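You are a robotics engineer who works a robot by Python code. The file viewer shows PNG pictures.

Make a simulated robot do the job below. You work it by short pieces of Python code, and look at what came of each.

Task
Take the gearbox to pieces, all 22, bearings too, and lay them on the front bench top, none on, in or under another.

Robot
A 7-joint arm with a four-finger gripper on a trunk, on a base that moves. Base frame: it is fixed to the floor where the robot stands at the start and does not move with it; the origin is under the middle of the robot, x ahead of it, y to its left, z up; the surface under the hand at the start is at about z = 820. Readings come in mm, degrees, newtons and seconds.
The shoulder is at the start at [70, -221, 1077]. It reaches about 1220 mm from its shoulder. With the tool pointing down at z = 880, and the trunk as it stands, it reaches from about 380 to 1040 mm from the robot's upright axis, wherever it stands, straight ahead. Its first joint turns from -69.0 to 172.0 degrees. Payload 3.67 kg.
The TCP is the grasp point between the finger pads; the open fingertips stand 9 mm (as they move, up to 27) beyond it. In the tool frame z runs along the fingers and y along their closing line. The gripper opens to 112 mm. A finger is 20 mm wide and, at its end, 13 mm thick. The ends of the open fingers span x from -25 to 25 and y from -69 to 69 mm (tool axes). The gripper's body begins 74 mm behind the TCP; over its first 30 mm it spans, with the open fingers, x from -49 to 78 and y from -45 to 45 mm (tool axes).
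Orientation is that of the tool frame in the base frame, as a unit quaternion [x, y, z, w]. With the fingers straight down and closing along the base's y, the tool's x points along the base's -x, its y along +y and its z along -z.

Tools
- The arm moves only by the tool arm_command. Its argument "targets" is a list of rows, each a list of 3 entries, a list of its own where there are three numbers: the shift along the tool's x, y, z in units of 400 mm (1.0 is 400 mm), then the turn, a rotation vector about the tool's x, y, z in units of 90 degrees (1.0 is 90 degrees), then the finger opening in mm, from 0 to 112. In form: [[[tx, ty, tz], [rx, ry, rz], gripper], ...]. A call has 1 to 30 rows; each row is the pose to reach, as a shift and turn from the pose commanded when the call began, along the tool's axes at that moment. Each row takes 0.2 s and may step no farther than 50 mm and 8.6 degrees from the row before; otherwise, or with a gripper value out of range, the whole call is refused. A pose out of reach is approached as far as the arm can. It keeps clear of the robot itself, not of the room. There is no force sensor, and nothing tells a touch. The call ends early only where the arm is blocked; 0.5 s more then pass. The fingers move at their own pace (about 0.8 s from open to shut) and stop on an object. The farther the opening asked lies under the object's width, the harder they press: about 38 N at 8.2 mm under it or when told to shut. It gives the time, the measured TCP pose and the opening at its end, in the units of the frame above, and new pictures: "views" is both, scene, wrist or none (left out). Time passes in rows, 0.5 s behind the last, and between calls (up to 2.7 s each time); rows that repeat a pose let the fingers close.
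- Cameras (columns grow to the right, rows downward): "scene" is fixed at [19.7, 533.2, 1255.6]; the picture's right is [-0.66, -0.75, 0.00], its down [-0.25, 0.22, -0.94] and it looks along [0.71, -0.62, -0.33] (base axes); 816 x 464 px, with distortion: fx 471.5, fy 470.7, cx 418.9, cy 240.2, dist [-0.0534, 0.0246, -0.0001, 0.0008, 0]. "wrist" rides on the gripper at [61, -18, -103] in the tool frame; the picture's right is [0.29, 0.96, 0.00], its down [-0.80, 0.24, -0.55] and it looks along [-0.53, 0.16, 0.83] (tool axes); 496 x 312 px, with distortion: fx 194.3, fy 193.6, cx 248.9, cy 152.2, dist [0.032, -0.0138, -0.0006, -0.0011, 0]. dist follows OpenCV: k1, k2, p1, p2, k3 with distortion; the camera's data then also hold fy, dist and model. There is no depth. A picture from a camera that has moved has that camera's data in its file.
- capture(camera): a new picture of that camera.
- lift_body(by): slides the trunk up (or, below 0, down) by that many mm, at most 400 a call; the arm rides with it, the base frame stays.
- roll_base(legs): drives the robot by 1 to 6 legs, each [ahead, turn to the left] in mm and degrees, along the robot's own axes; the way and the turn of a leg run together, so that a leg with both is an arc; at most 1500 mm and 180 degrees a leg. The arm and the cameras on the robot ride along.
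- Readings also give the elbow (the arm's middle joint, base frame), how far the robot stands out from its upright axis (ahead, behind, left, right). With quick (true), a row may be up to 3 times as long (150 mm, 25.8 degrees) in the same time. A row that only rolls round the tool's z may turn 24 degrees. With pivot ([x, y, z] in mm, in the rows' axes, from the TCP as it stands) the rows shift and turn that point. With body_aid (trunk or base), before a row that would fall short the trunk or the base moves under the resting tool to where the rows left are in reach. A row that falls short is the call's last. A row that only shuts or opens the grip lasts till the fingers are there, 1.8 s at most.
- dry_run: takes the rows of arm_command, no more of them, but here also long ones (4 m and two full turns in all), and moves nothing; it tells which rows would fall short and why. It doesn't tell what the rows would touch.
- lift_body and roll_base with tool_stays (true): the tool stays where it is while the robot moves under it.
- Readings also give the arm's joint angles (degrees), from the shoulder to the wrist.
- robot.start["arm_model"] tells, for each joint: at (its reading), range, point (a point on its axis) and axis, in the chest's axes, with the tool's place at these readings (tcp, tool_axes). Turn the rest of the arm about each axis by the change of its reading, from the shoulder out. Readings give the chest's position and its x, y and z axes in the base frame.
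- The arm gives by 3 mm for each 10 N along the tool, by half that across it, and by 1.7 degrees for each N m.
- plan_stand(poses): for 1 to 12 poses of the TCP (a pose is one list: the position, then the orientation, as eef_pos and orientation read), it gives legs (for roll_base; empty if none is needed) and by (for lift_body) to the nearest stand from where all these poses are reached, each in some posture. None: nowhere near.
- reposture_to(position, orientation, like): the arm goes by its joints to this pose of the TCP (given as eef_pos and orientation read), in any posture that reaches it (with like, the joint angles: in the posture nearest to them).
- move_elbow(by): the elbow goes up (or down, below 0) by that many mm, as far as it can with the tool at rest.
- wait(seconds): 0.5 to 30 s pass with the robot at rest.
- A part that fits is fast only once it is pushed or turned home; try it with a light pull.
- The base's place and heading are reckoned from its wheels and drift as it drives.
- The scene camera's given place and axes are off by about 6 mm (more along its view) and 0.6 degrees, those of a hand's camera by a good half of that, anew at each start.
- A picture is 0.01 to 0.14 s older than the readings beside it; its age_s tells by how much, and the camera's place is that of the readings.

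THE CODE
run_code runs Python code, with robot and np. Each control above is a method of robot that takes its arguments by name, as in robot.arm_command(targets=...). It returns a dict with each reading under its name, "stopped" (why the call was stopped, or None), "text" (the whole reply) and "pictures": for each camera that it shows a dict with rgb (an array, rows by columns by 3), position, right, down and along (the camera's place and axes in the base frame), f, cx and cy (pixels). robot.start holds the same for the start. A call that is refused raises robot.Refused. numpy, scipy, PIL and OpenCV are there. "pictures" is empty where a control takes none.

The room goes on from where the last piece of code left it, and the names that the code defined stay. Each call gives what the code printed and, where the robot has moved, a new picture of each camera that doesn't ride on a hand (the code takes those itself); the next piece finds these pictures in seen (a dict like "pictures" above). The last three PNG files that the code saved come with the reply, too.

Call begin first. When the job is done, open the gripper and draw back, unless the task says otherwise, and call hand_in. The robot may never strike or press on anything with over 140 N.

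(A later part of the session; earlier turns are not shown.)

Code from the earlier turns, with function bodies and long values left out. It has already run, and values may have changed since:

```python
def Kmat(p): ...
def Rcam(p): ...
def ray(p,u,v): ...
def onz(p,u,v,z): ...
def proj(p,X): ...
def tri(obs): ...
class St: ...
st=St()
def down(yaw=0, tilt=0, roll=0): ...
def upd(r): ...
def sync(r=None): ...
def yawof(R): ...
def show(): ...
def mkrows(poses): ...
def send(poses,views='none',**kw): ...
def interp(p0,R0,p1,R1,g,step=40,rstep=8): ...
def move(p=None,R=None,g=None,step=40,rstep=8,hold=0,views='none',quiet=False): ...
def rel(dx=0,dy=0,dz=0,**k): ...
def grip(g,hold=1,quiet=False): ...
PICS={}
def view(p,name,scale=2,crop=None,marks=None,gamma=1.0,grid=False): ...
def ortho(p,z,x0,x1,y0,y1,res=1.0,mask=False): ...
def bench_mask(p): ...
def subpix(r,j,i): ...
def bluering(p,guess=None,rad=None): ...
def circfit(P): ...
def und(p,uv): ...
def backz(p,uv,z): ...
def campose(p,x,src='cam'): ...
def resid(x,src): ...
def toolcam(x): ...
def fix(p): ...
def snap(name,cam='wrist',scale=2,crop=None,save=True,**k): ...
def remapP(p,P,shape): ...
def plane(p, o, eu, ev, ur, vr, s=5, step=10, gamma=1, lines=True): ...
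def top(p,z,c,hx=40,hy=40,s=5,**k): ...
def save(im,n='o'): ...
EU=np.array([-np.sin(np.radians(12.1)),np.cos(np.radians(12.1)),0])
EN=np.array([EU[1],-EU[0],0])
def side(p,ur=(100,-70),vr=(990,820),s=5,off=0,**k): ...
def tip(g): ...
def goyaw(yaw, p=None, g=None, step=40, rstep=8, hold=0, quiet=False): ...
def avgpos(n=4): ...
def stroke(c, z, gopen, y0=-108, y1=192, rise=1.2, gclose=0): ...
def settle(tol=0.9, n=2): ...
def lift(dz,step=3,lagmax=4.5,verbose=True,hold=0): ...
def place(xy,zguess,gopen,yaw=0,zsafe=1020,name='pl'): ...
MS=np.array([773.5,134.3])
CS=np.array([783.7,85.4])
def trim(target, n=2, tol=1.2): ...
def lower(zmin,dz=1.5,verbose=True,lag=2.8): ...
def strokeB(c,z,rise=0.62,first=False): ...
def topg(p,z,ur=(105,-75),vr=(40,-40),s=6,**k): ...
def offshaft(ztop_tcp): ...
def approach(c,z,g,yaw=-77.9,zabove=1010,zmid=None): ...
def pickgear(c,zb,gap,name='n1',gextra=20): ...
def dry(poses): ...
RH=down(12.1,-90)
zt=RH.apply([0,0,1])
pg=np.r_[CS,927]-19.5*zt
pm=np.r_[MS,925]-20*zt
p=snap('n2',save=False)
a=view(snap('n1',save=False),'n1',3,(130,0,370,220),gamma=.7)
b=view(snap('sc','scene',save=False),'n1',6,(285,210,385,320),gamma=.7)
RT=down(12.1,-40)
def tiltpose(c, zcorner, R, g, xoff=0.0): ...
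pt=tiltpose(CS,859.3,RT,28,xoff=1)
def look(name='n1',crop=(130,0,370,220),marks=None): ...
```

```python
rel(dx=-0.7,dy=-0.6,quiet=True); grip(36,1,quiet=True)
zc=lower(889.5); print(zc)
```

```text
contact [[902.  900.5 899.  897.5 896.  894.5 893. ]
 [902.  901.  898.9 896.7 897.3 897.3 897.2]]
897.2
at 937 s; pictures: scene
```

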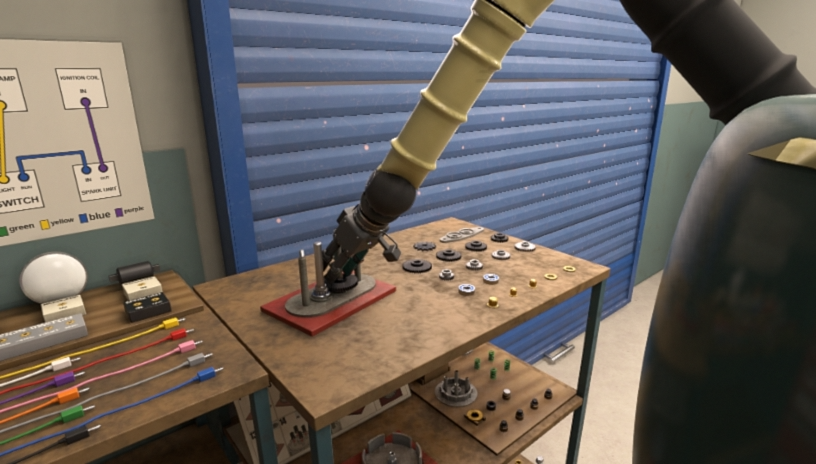

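```python
move([*st.p[:2],897.4],hold=1); grip(15,2); look('n1')
ok=lift(12,step=2,lagmax=4.5); look('n2')
```

```text
t938 pos [783.7  85.7 897.8] err [-1.3  0.5  0.4] rerr [-0.1  0.1 -0. ] yaw 12.1 gap 35.6 q [142.1, -11.7, 23.6, 109.4, 58.4, 15.4, -50.7] 
t939 pos [784.1  85.7 897.2] err [-0.9  0.5 -0.2] rerr [-0.   0.1 -0. ] yaw 12.1 gap 29.9 q [142.1, -11.8, 23.6, 109.4, 58.5, 15.3, -50.7] 
[[899.4 901.4 903.4 905.4 907.4 909.4]
 [  0.1  -0.6  -1.4  -1.2  -1.1  -1.3]
 [ -0.7  -0.3  -0.8   0.1  -1.    0.4]
 [  0.6  -0.1   1.1   1.2   0.2   2.1]
 [ 29.9  29.9  29.9  29.9  29.9  29.9]]
at 942 s; pictures: scene, n1.png, n2.png
```

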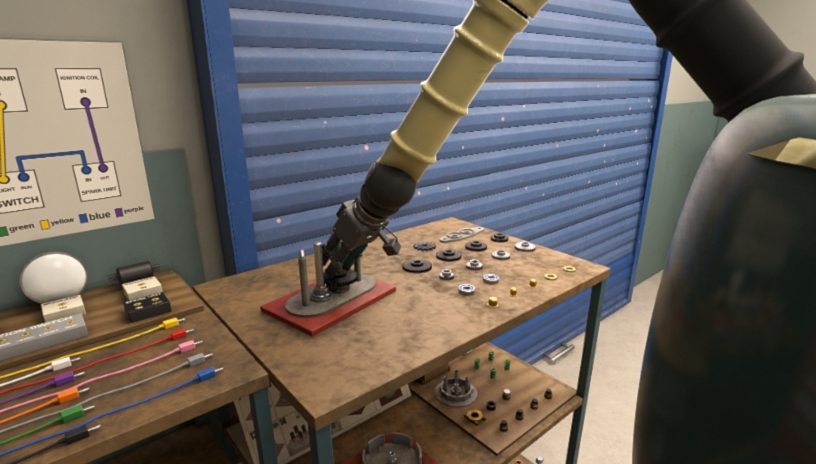

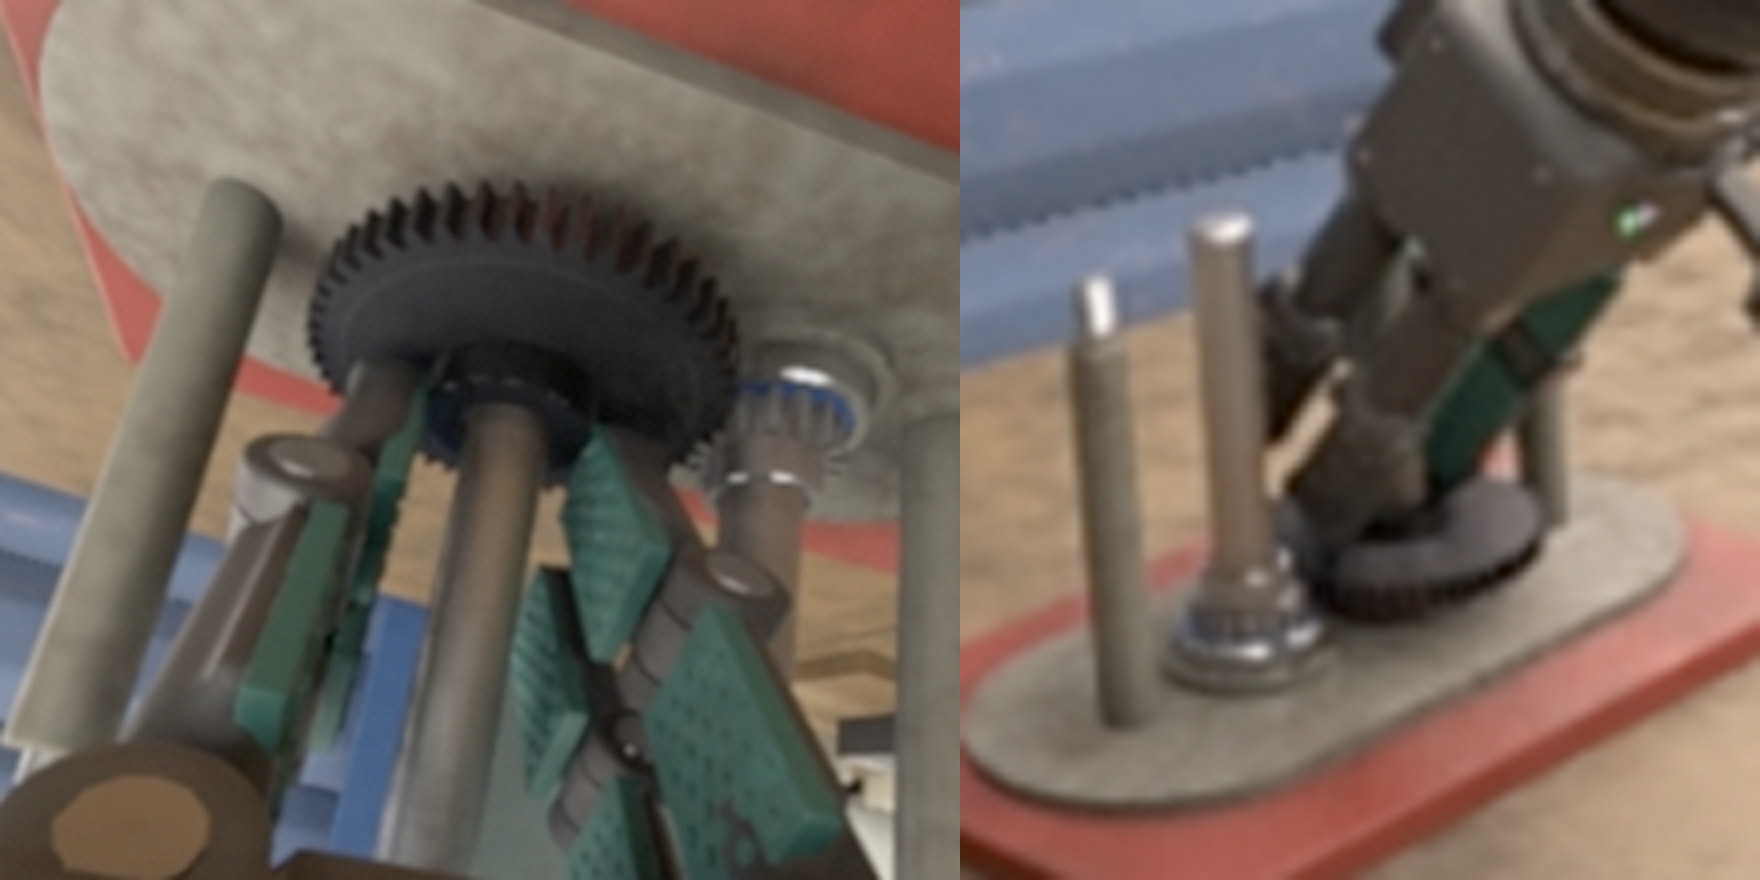

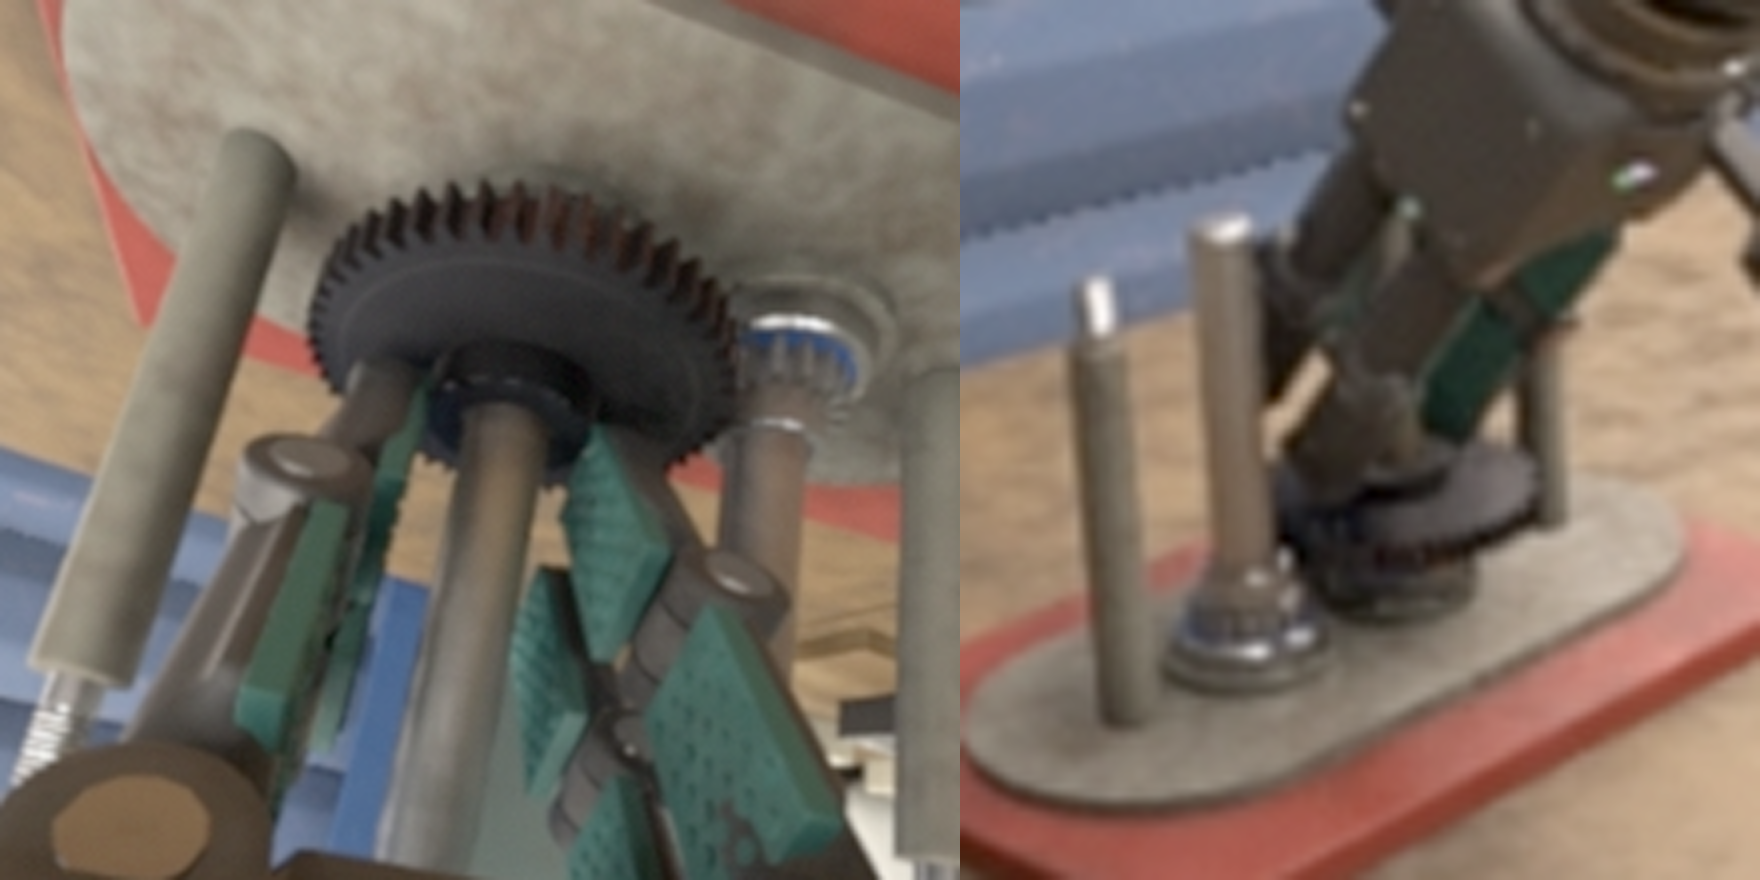

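```python
def circ(c,r,z,n=36): a=np.linspace(0,2*np.pi,n,endpoint=False); return np.c_[c[0]+r*np.cos(a),c[1]+r*np.sin(a),np.full(n,z)]
p=PICS['n1']
print(p['tcp'],p['tcp']+p['R'].apply([25,15,27]),p['tcp']+p['R'].apply([25,15,24.5]))
view(p,'n3',10,(210,60,310,140),gamma=.45,marks=[circ(CS,15,866.5),circ(CS,15,858.5)])
```

```text
[784.1  85.7 897.2] [779.1 100.  860.5] [777.5  99.6 862.4]
at 942 s; pictures: n3.png
```

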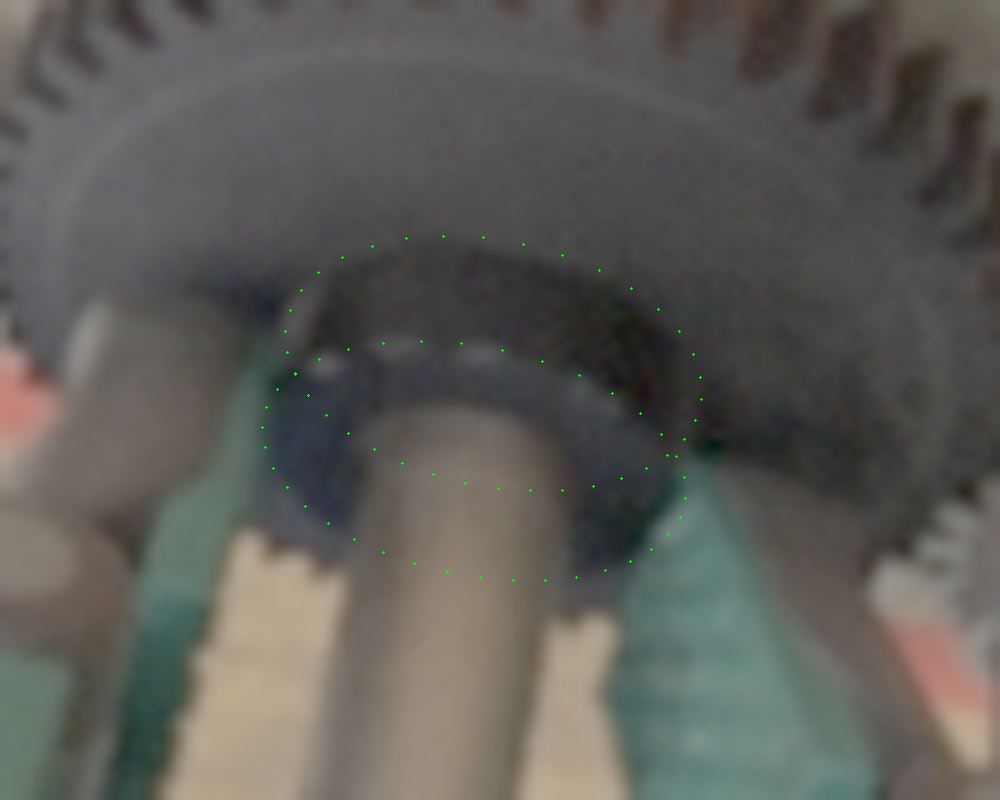

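```python
move([*st.p[:2],897.6],step=3,hold=1); grip(36,1,quiet=True); move(st.p+2.3*EN+[0,0,1.5],hold=1); zc=lower(890,dz=1.2)
move([*st.p[:2],zc-0.3],hold=1); grip(15,2)
ok=lift(12,step=2,lagmax=4.5); p=snap('n1',save=False); view(p,'n3',8,(200,40,320,140),gamma=.45)
```

```text
t943 pos [783.7  86.1 896.9] err [-1.3  0.9 -0.7] rerr [-0.2  0.  -0.2] yaw 11.9 gap 29.9 q [142.2, -12.2, 23.4, 109.2, 58.6, 15.1, -50.5] 
t944 pos [786.4  86.4 898.3] err [-0.8  0.7 -0.8] rerr [ 0.2 -0.2 -0.1] yaw 12.0 gap 36.0 q [142.0, -11.7, 23.7, 109.1, 58.0, 15.5, -50.2] 
contact [[899.1 897.9 896.7 895.5 894.3 893.1]
 [898.3 897.8 895.8 896.  896.  896. ]]
t947 pos [787.2  86.2 895.5] err [-0.   0.5 -0.2] rerr [-0.1 -0.1 -0.2] yaw 11.9 gap 36.6 q [141.7, -11.7, 23.7, 109.0, 57.7, 15.7, -50.1] 
t948 pos [787.1  86.5 895.8] err [-0.1  0.8  0.1] rerr [ 0.  -0.1 -0. ] yaw 12.1 gap 30.1 q [141.7, -11.6, 23.7, 109.0, 57.7, 15.7, -50.1] 
[[897.7 899.7 901.7 903.7 905.7 907.7]
 [ -1.8  -0.5  -0.1  -1.2  -1.7  -2.9]
 [ -0.    0.1  -0.2   1.1  -1.6  -0.5]
 [  0.8   0.6   0.7  -0.1   0.8   0.3]
 [ 30.1  30.1  30.1  30.1  30.1  30.1]]
at 951 s; pictures: scene, n3.png
```

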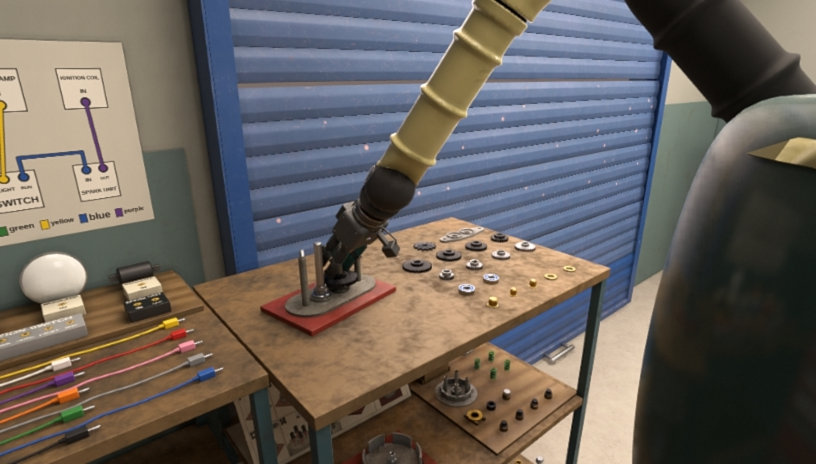

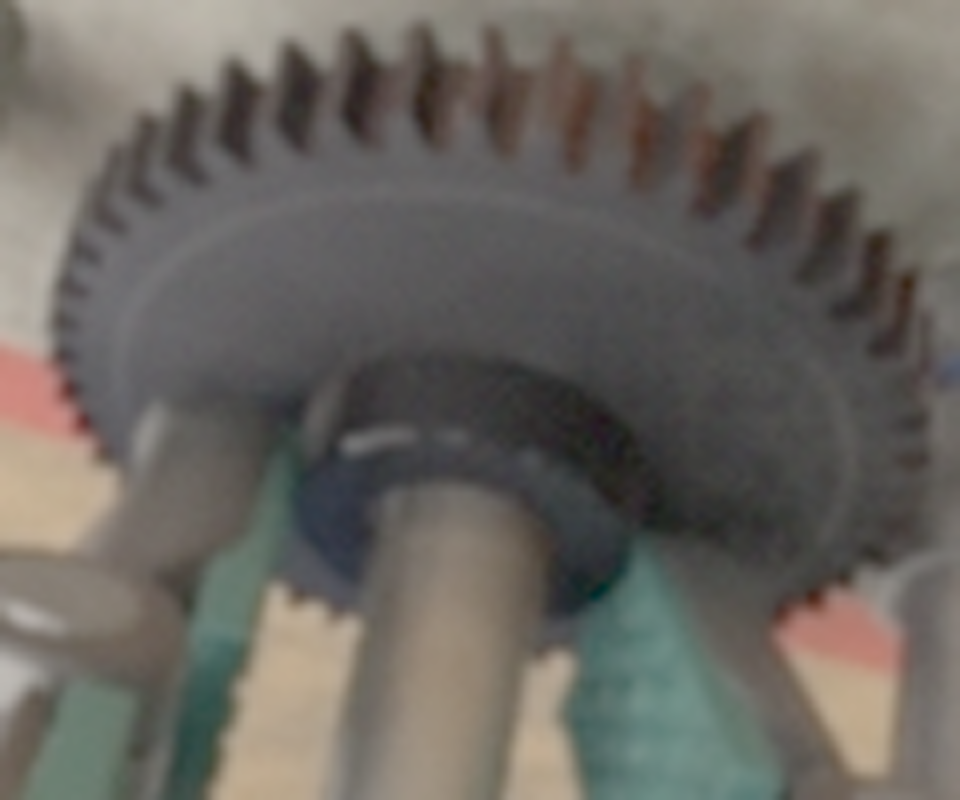

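```python
def placeR(xy,zguess,gopen,zsafe=1040,name='pl'):
    move([st.p[0],st.p[1],max(st.p[2],zsafe)],step=10,quiet=True)
    move([*xy,st.p[2]],step=20,quiet=True); move([*xy,zguess+25],step=20,quiet=True); move([*xy,zguess+4],step=6,hold=1)
    g=st.gap; zc=lower(zguess-7)
    if zc is None: print('NO CONTACT'); return
    move([*xy,zc-0.3],quiet=True); print('gap before release',g,st.gap)
    grip(gopen,1,quiet=True); rel(dz=20,step=7,quiet=True); rel(dz=40,step=20,hold=1,quiet=True)
    snap(name,scale=3,crop=(120,0,380,220)); rel(dz=zsafe-st.p[2],quiet=True)
if offshaft(1030):
    print(st.gap); placeR((903,-135),865.3,42)
snap('sc','scene',scale=8,crop=(285,215,385,325),gamma=.7)
```

```text
30.1
t976 pos [ 902.4 -134.   870.7] err [-0.6  1.   1.4] rerr [ 0.1 -0.1  0. ] yaw 12.1 gap 30.1 q [130.0, 16.9, 23.3, 100.5, 64.6, 17.6, -88.8] 
contact [[869.3 867.8 866.3 864.8 863.3 861.8 860.3]
 [870.7 868.7 867.4 866.2 864.8 864.8 864.8]]
gap before release 30.1 30.1
at 985 s; pictures: scene, pl.png, sc.png
```

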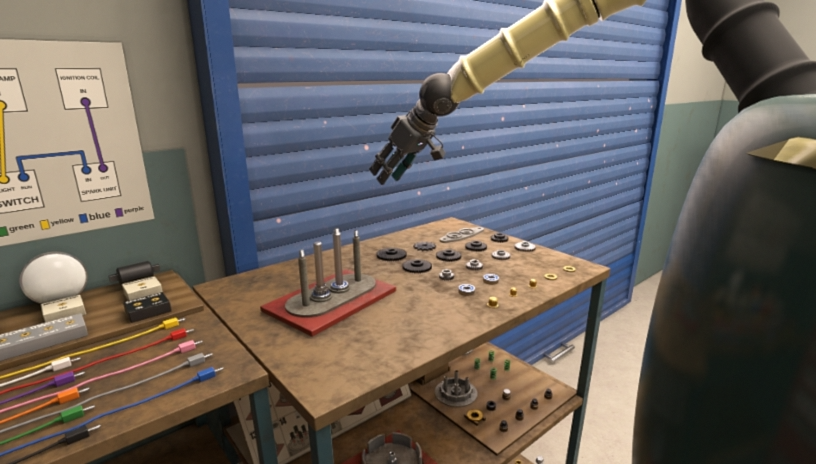

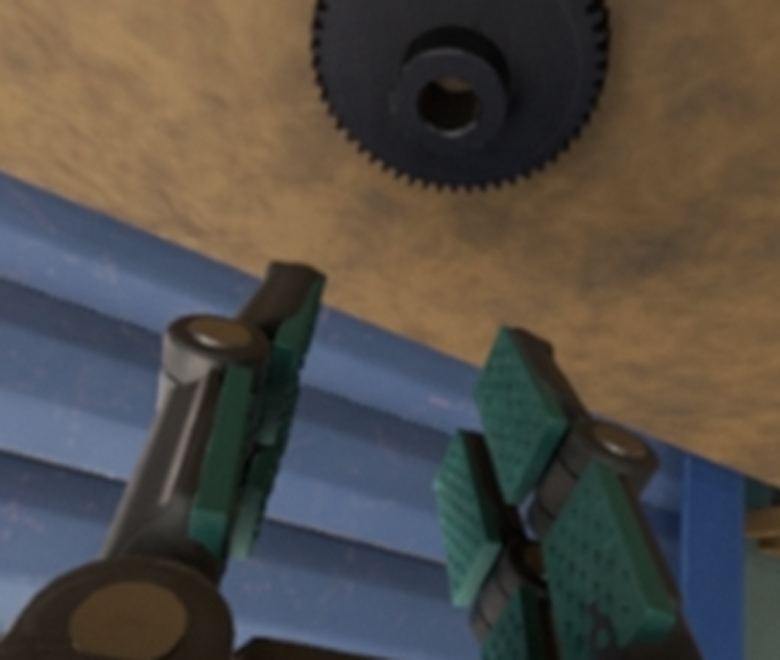

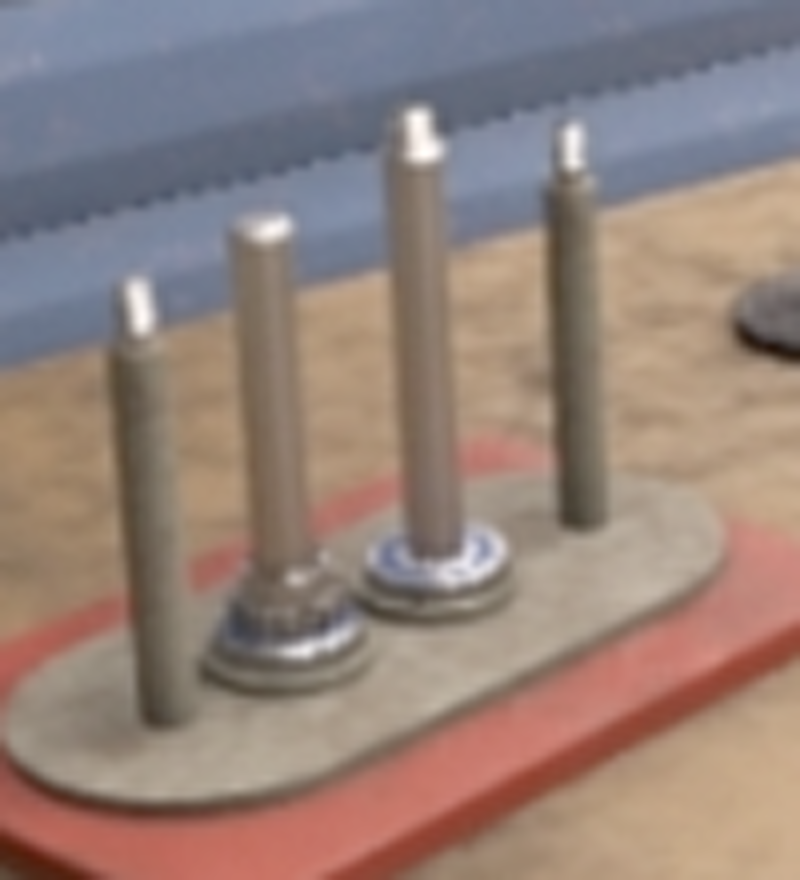

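```python
move([720,0,1040],RT,g=28,quiet=True); move([715,70,1020],down(12.1,-65),quiet=True); move([715,70,990],RH,hold=1)
move(pg-40*EN+[0,0,4],RH,step=20,hold=1); move(pg-0.5*EN,step=8,hold=2)
grip(0,2)
ok=lift(8,step=2,lagmax=4); look()
```

```text
t990 pos [714.4  70.6 990.4] err [-0.6  0.6  0.4] rerr [-0.2 -0.1 -0.2] yaw 11.9 gap 28.0 q [131.6, 3.2, 36.8, 128.7, 10.9, 85.8, -30.0] 
t992 pos [724.9  73.9 932.5] err [-0.6  1.   1.5] rerr [-0.1 -0.2 -0.1] yaw 12.0 gap 28.0 q [125.2, 0.9, 34.4, 125.4, 7.7, 88.9, -28.5] 
t994 pos [762.7  81.4 929.9] err [-1.4  0.2  2.9] rerr [0.  0.  0.1] yaw 12.2 gap 28.0 q [124.2, 0.6, 33.6, 120.4, 7.0, 84.9, -28.5] 
t994 pos [764.   80.5 929.3] err [-0.1 -0.7  2.3] rerr [0.  0.  0.1] yaw 12.2 gap 14.6 q [124.2, 0.6, 33.6, 120.4, 6.9, 84.8, -28.5] 
LAG [[929.  931.  933.  935. ]
 [  0.4  -1.6  -3.6  -5.5]
 [ -0.1  -0.1  -0.1  -0.1]
 [ -0.7  -0.7  -0.7  -0.7]
 [ 14.6  14.6  14.6  14.6]]
at 996 s; pictures: scene, n1.png
```

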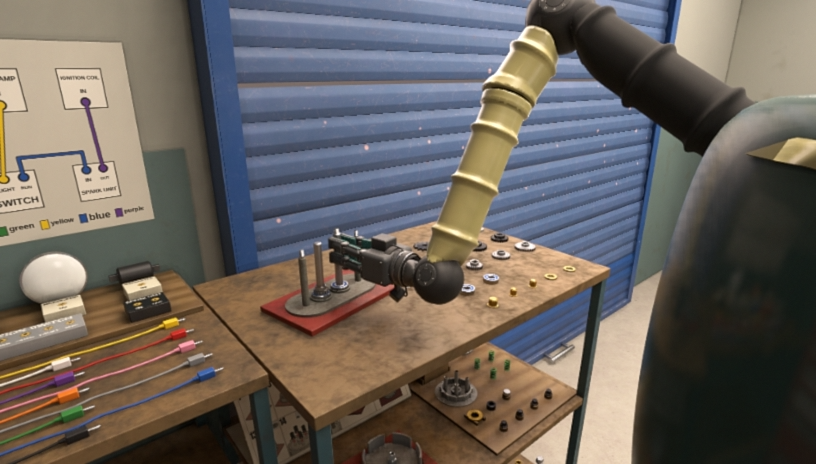

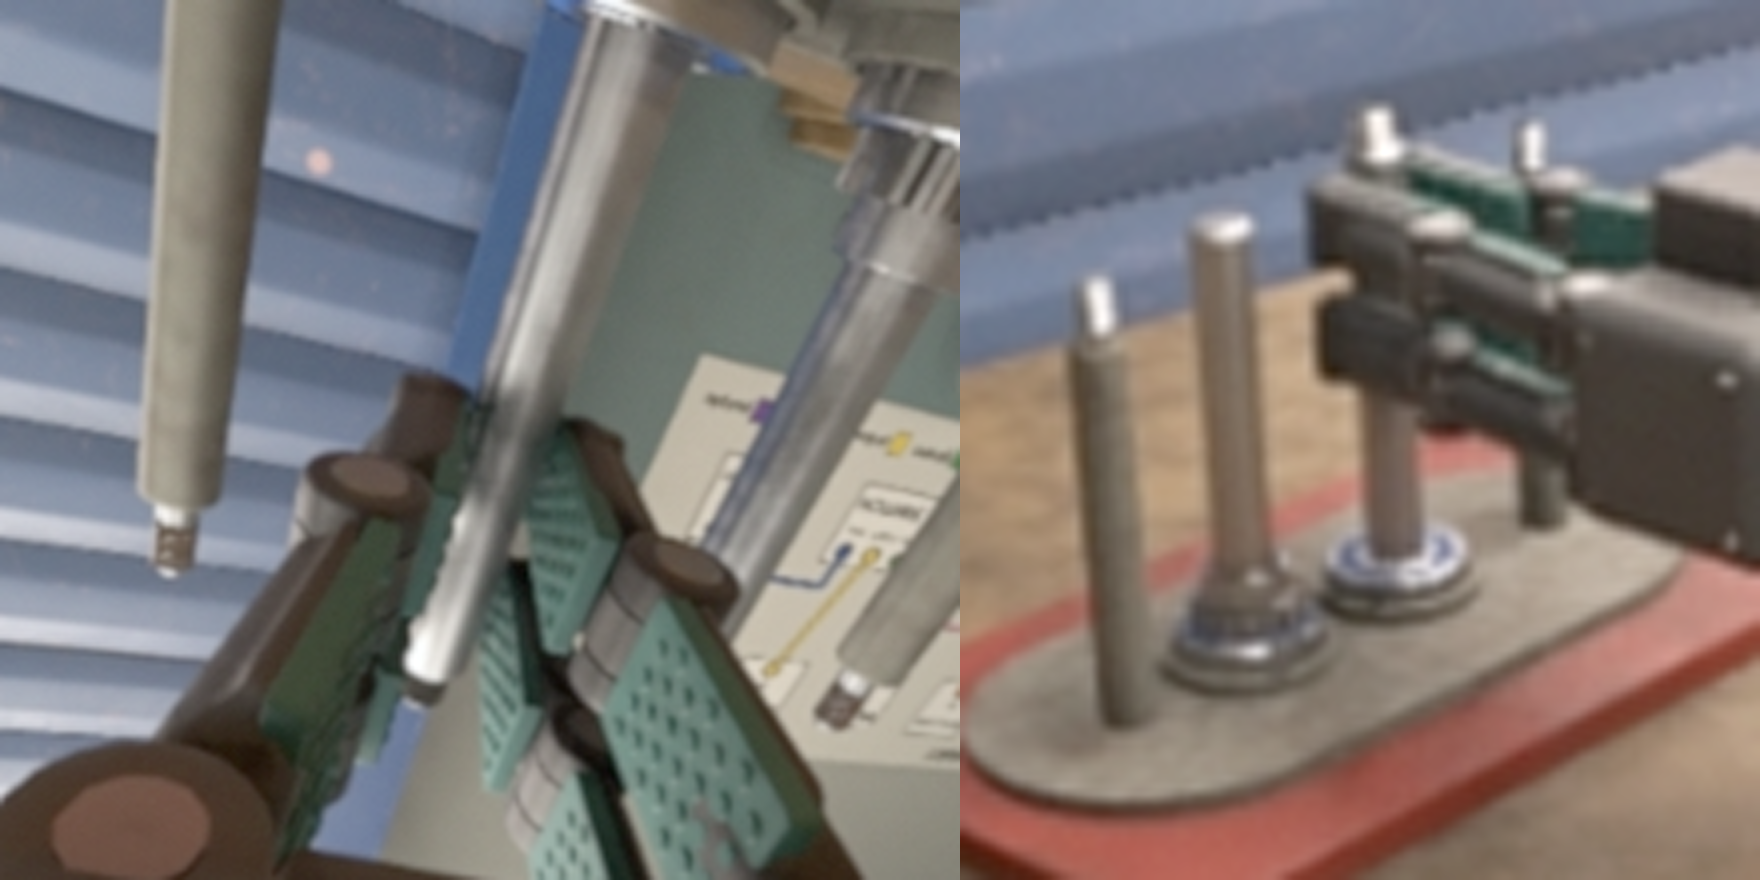

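```python
move([st.p[0],st.p[1],928],quiet=True); grip(28,1,quiet=True); move(pg-45*EN+[0,0,5],step=10,quiet=True)
move([715,70,1020],RH,quiet=True); move([720,80,1060],down(12.1,-45),hold=0); move([740,100,1050],down(12,0),hold=1); st.yaw=12
goyaw(-77.9,[*MS,1030],g=30,hold=1)
R6=down(-77.9,-6); pq=np.r_[MS,864.8]-R6.apply([0,0,22])
move(pq+[0,0,120],R6,hold=1); move(pq+[0,0,40],step=12,hold=1); move(pq+[0,0,12],step=6,hold=1); look()
```

```text
t1002 pos [ 719.9   78.8 1061.4] err [-0.1 -1.2  1.4] rerr [ 0.2 -0.3 -0.1] yaw 12.0 gap 27.7 q [153.8, 3.2, 36.8, 117.7, 78.8, 27.7, -75.9] 
t1003 pos [ 740.8  100.3 1050. ] err [0.8 0.3 0. ] rerr [-0.1 -0.  -0.1] yaw 11.9 gap 27.7 q [131.6, 9.2, 54.4, 88.3, 134.9, 70.8, -134.4] 
t1006 pos [ 774.   133.3 1032. ] err [ 0.5 -1.   2. ] rerr [-0.   0.2  0.2] yaw -77.7 gap 29.7 q [132.5, 1.2, 46.8, 81.1, 143.8, 67.5, -51.4] 
t1007 pos [ 772.4  136.7 1007.8] err [-0.6  0.2  1.1] rerr [0.1 0.  0.2] yaw -77.7 gap 29.7 q [132.4, -2.3, 44.7, 81.1, 141.3, 68.1, -49.2] 
t1009 pos [770.9 138.6 927.7] err [-2.1  2.1  1. ] rerr [-0.  -0.   0.1] yaw -77.8 gap 29.7 q [128.2, -3.6, 42.6, 83.2, 138.5, 62.1, -46.7] 
t1010 pos [771.4 136.4 900.2] err [-1.6 -0.1  1.5] rerr [0.1 0.  0.2] yaw -77.7 gap 29.7 q [126.8, -4.2, 41.3, 83.6, 138.0, 59.9, -46.4]
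at 1010 s; pictures: scene, n1.png
```

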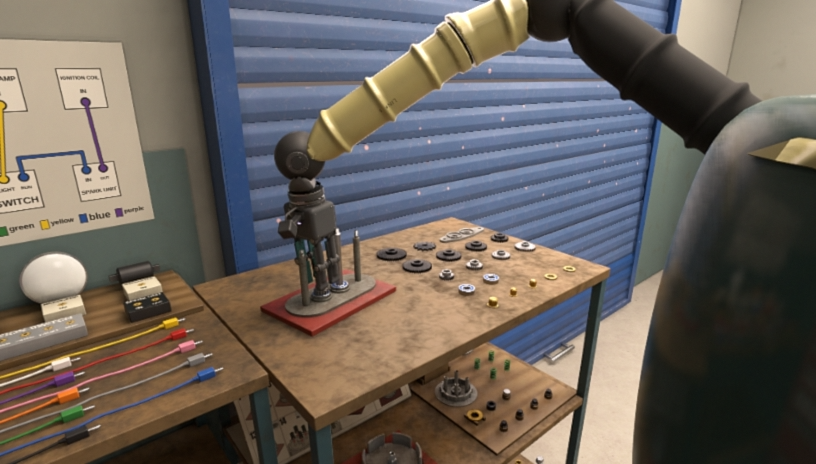

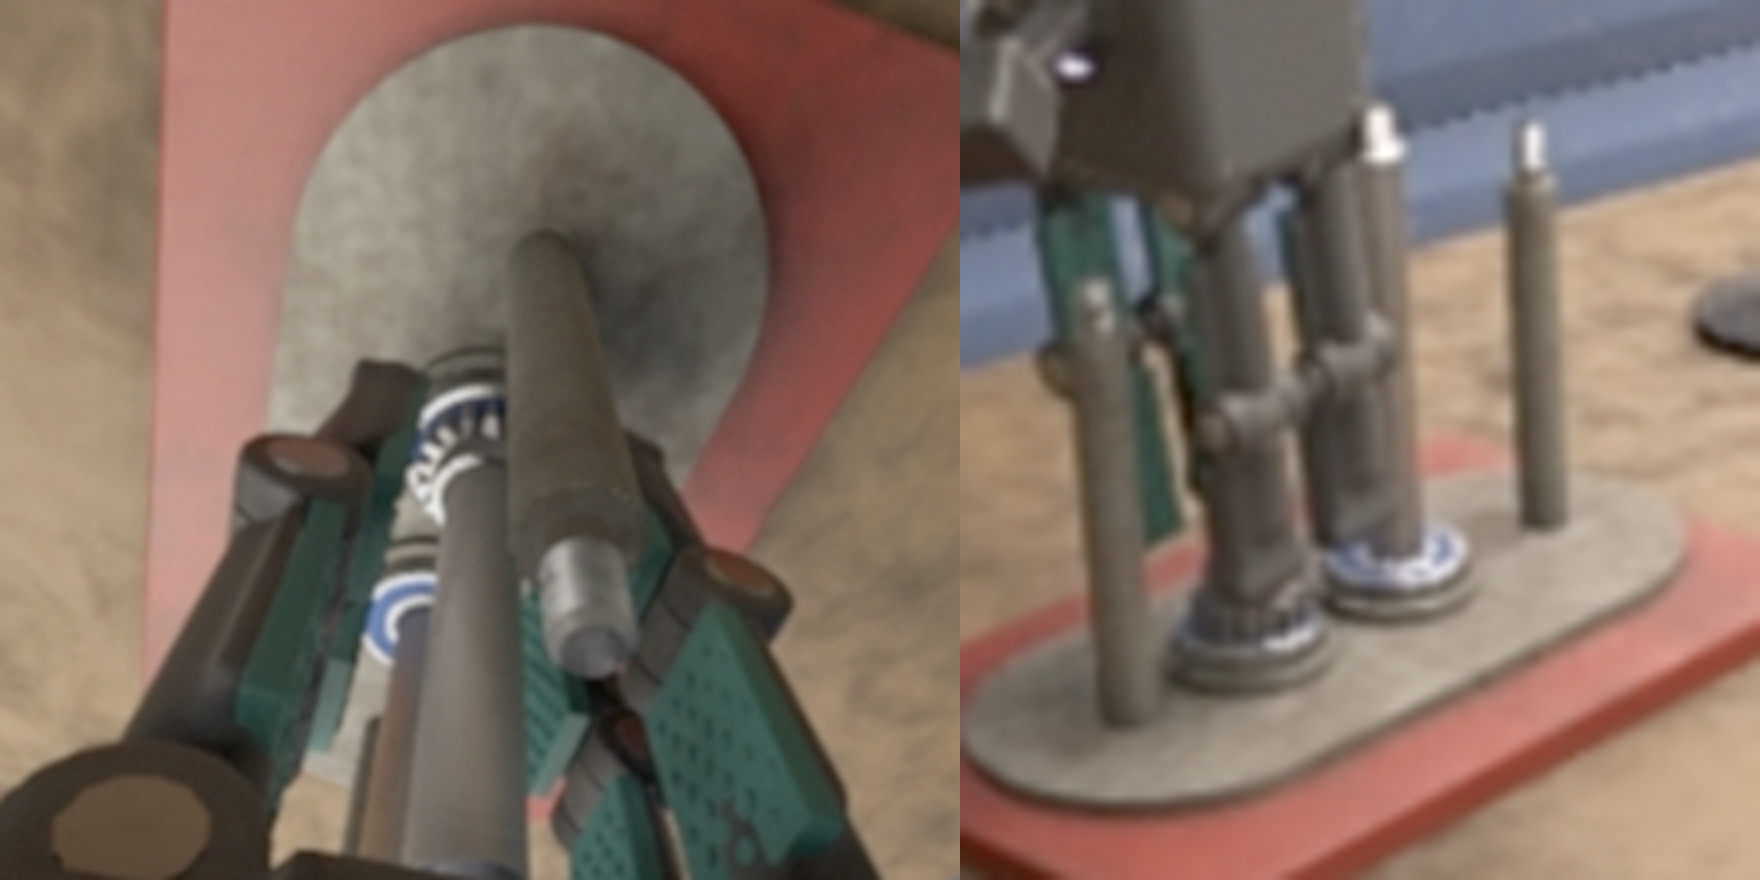

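```python
move(pq+[1,-0.3,3],step=3,hold=1); move(pq+[1,-0.3,0],step=1.5,hold=1)
if st.mp[2]-st.p[2]<2.8:
    grip(8,2); ok=lift(10,step=2,lagmax=4)
look()
```

```text
t1012 pos [774.6 135.8 891.8] err [ 0.6 -0.4  2.1] rerr [0.1 0.  0.2] yaw -77.7 gap 29.7 q [126.1, -4.4, 41.1, 83.3, 137.6, 59.5, -46.3] 
t1012 pos [774.2 135.2 887.3] err [ 0.2 -1.   0.6] rerr [0.1 0.  0.2] yaw -77.7 gap 29.7 q [125.9, -4.4, 41.0, 83.5, 137.4, 59.2, -46.1] 
t1013 pos [772.9 135.7 888. ] err [-1.1 -0.5  1.3] rerr [0.1 0.  0.2] yaw -77.7 gap 18.9 q [125.9, -4.3, 41.1, 83.5, 137.5, 59.3, -46.1] 
[[888.7 890.7 892.7 894.7 896.7]
 [  0.2  -0.1   1.2   0.5   2. ]
 [ -0.5  -0.3  -0.7   1.   -2. ]
 [  0.9  -0.6  -0.5  -0.2   0.1]
 [ 18.9  18.9  18.9  18.9  18.9]]
at 1016 s; pictures: scene, n1.png
```

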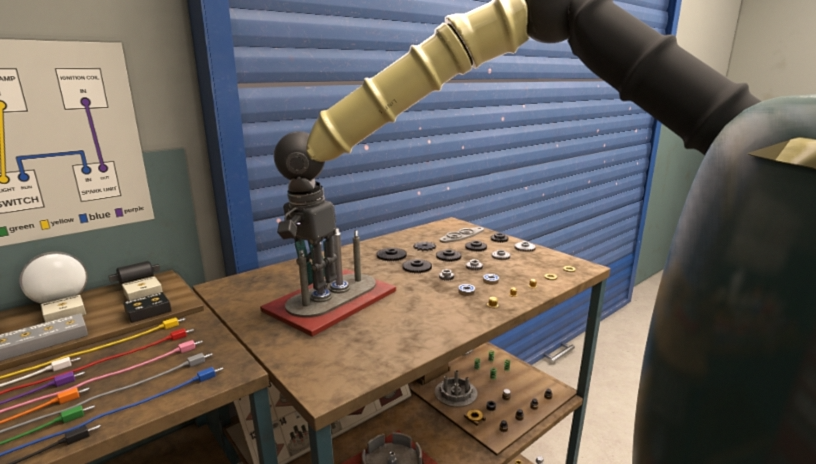

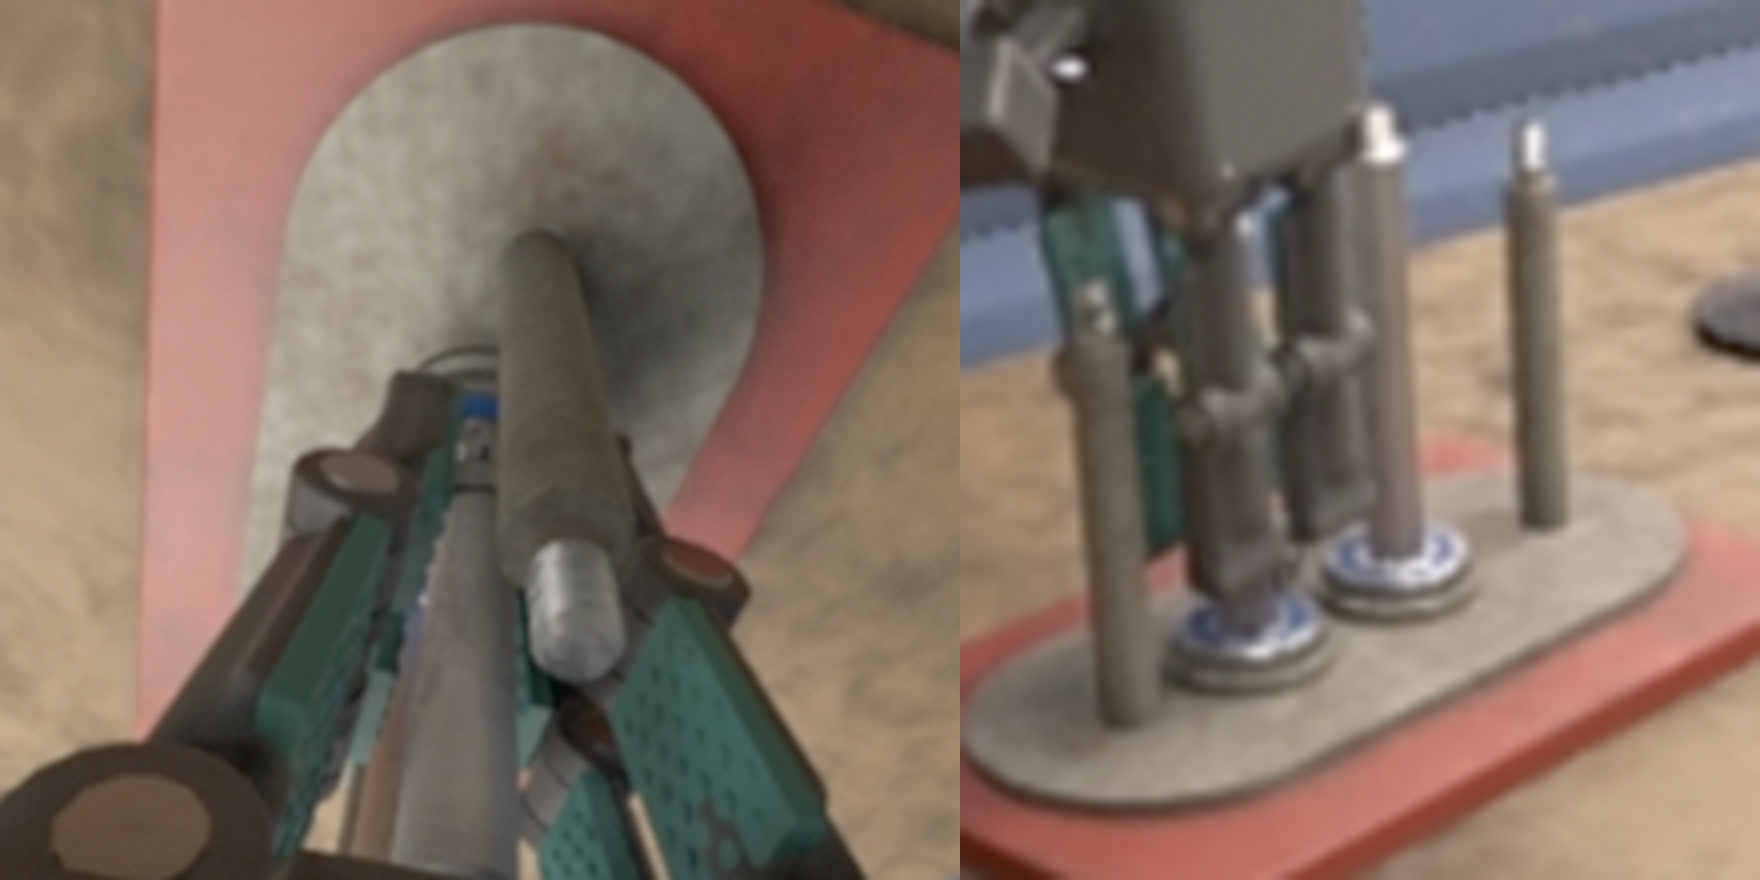

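```python
ok=lift(32,step=4,lagmax=4.5); look()
```

```text
[[900.7 904.7 908.7 912.7 916.7 920.7 924.7 928.7]
 [  0.6   0.8   0.5   2.3  -0.3   1.9   1.3   1.8]
 [ -1.2   0.3  -1.5  -0.4  -1.5  -1.   -0.6  -0.6]
 [ -0.1   0.2   0.5   1.4   0.1  -0.3   0.6  -0.3]
 [ 18.9  18.9  18.9  18.9  18.9  18.9  18.9  18.9]]
at 1020 s; pictures: scene, n1.png
```

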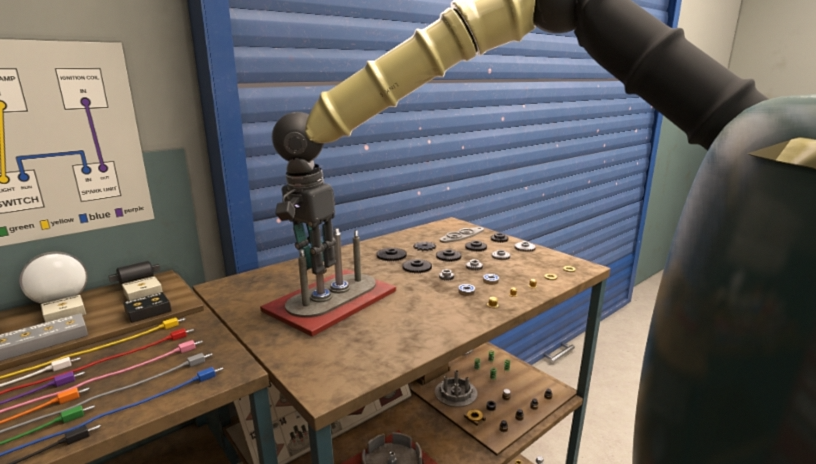

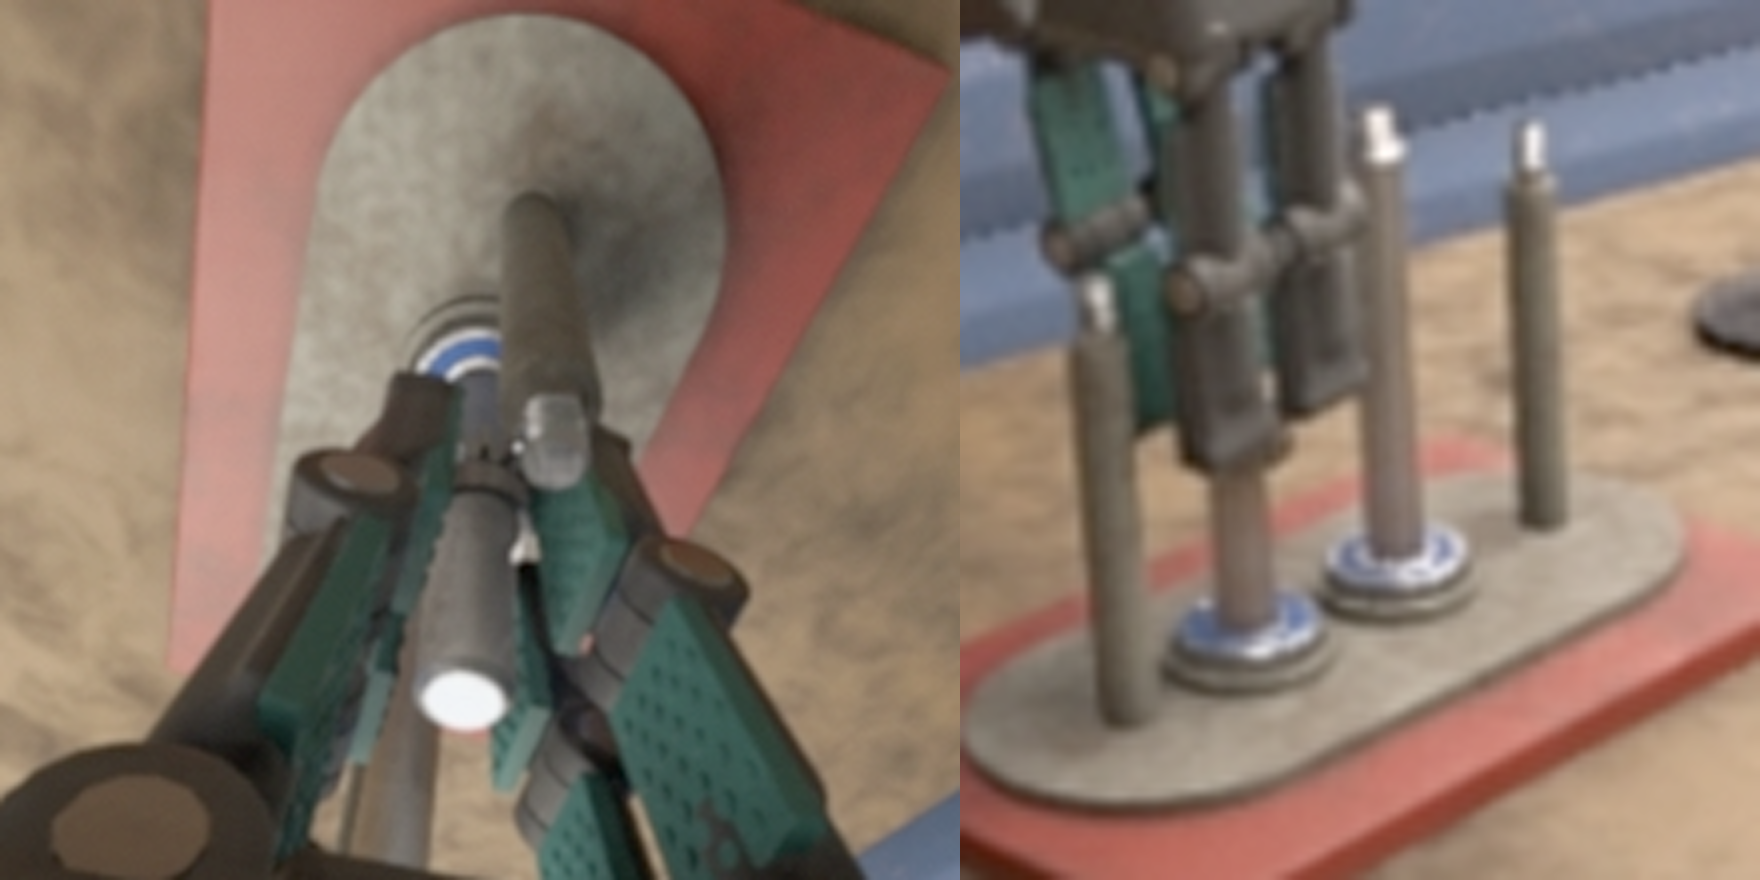

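```python
if offshaft(1003):
    print(st.gap); placeR((637,-432),857.2,32,zsafe=1035)
show()
```

```text
18.9
t1042 pos [ 636.3 -432.5  863.9] err [-0.7 -0.5  2.7] rerr [0.  0.1 0.2] yaw -77.7 gap 18.9 q [148.4, 47.7, 11.5, 116.2, 108.6, 55.4, -64.2] 
contact [[861.2 859.7 858.2 856.7 855.2 853.7 852.2]
 [863.9 862.  858.9 859.9 856.4 856.  856. ]]
gap before release 18.9 18.9
t1049 pos [ 637.  -433.5 1034.4] err [ 0.  -1.5 -0.6] rerr [ 0.2 -0.1  0.1] yaw -77.8 gap 32.7 q [161.7, 47.6, 14.9, 112.2, 119.7, 70.8, -72.1]
at 1049 s; pictures: scene, pl.png
```

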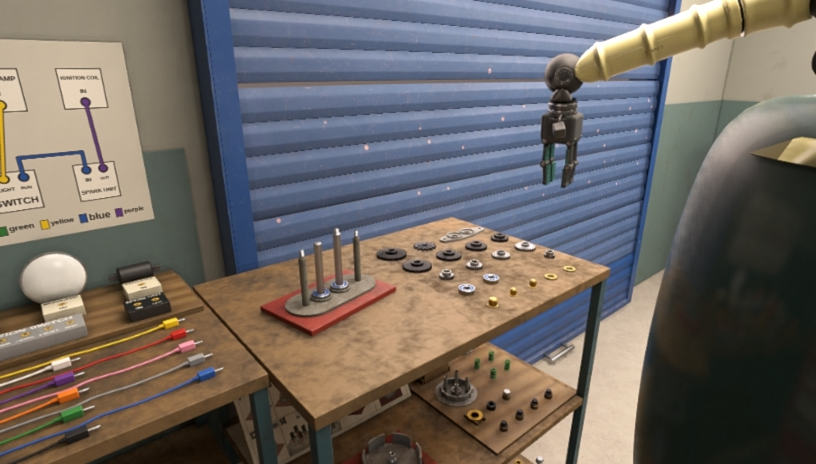

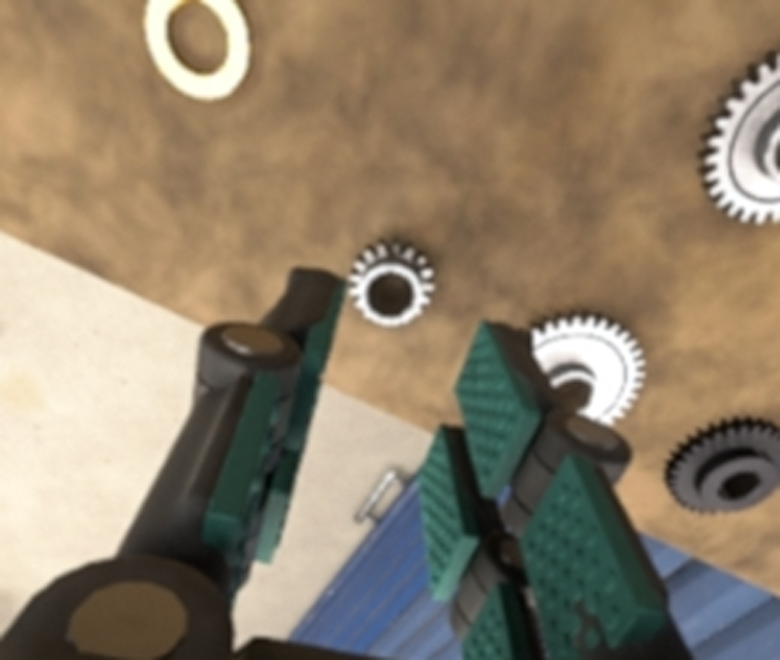

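```python
st.yaw=-77.9
move([640,-100,1080],down(-77.9),g=43,quiet=True)
goyaw(-41,[480,130,1080],hold=2)
p=snap('h1','scene',save=False)
def toolview(p,ax,off=0,s=5):
    R=p['R']; ex=R.apply([1,0,0]);ey=R.apply([0,1,0]);ez=R.apply([0,0,1])
    e,n=(ey,ex) if ax=='y' else (ex,ey)
    return plane(p,p['tcp']+n*off,e,ez,(-85,85),(-140,40),s,gamma=.6)
a=toolview(p,'y',25)
goyaw(-131,hold=2,rstep=20); p=snap('h2','scene',save=False)
print(p['R'].inv().apply(p['position']-p['tcp']),PICS['h1']['R'].inv().apply(PICS['h1']['position']-PICS['h1']['tcp']))
save(np.hstack([a,toolview(p,'x',0)]))
```

```text
t1054 pos [ 479.2  128.9 1081.2] err [-0.8 -1.1  1.2] rerr [-0.1  0.  -0.1] yaw -41.1 gap 43.2 q [147.9, 11.0, 61.7, 117.2, 141.7, 61.7, -62.0] 
t1056 pos [ 479.3  130.8 1081.8] err [-0.7  0.8  1.8] rerr [0.  0.3 0. ] yaw -131.0 gap 43.2 q [147.1, 11.3, 62.5, 117.0, 141.1, 62.1, 28.7] 
[   2.  -611.5 -171.7] [ 611.9    2.1 -174.8]
at 1056 s; pictures: scene, o.png
```

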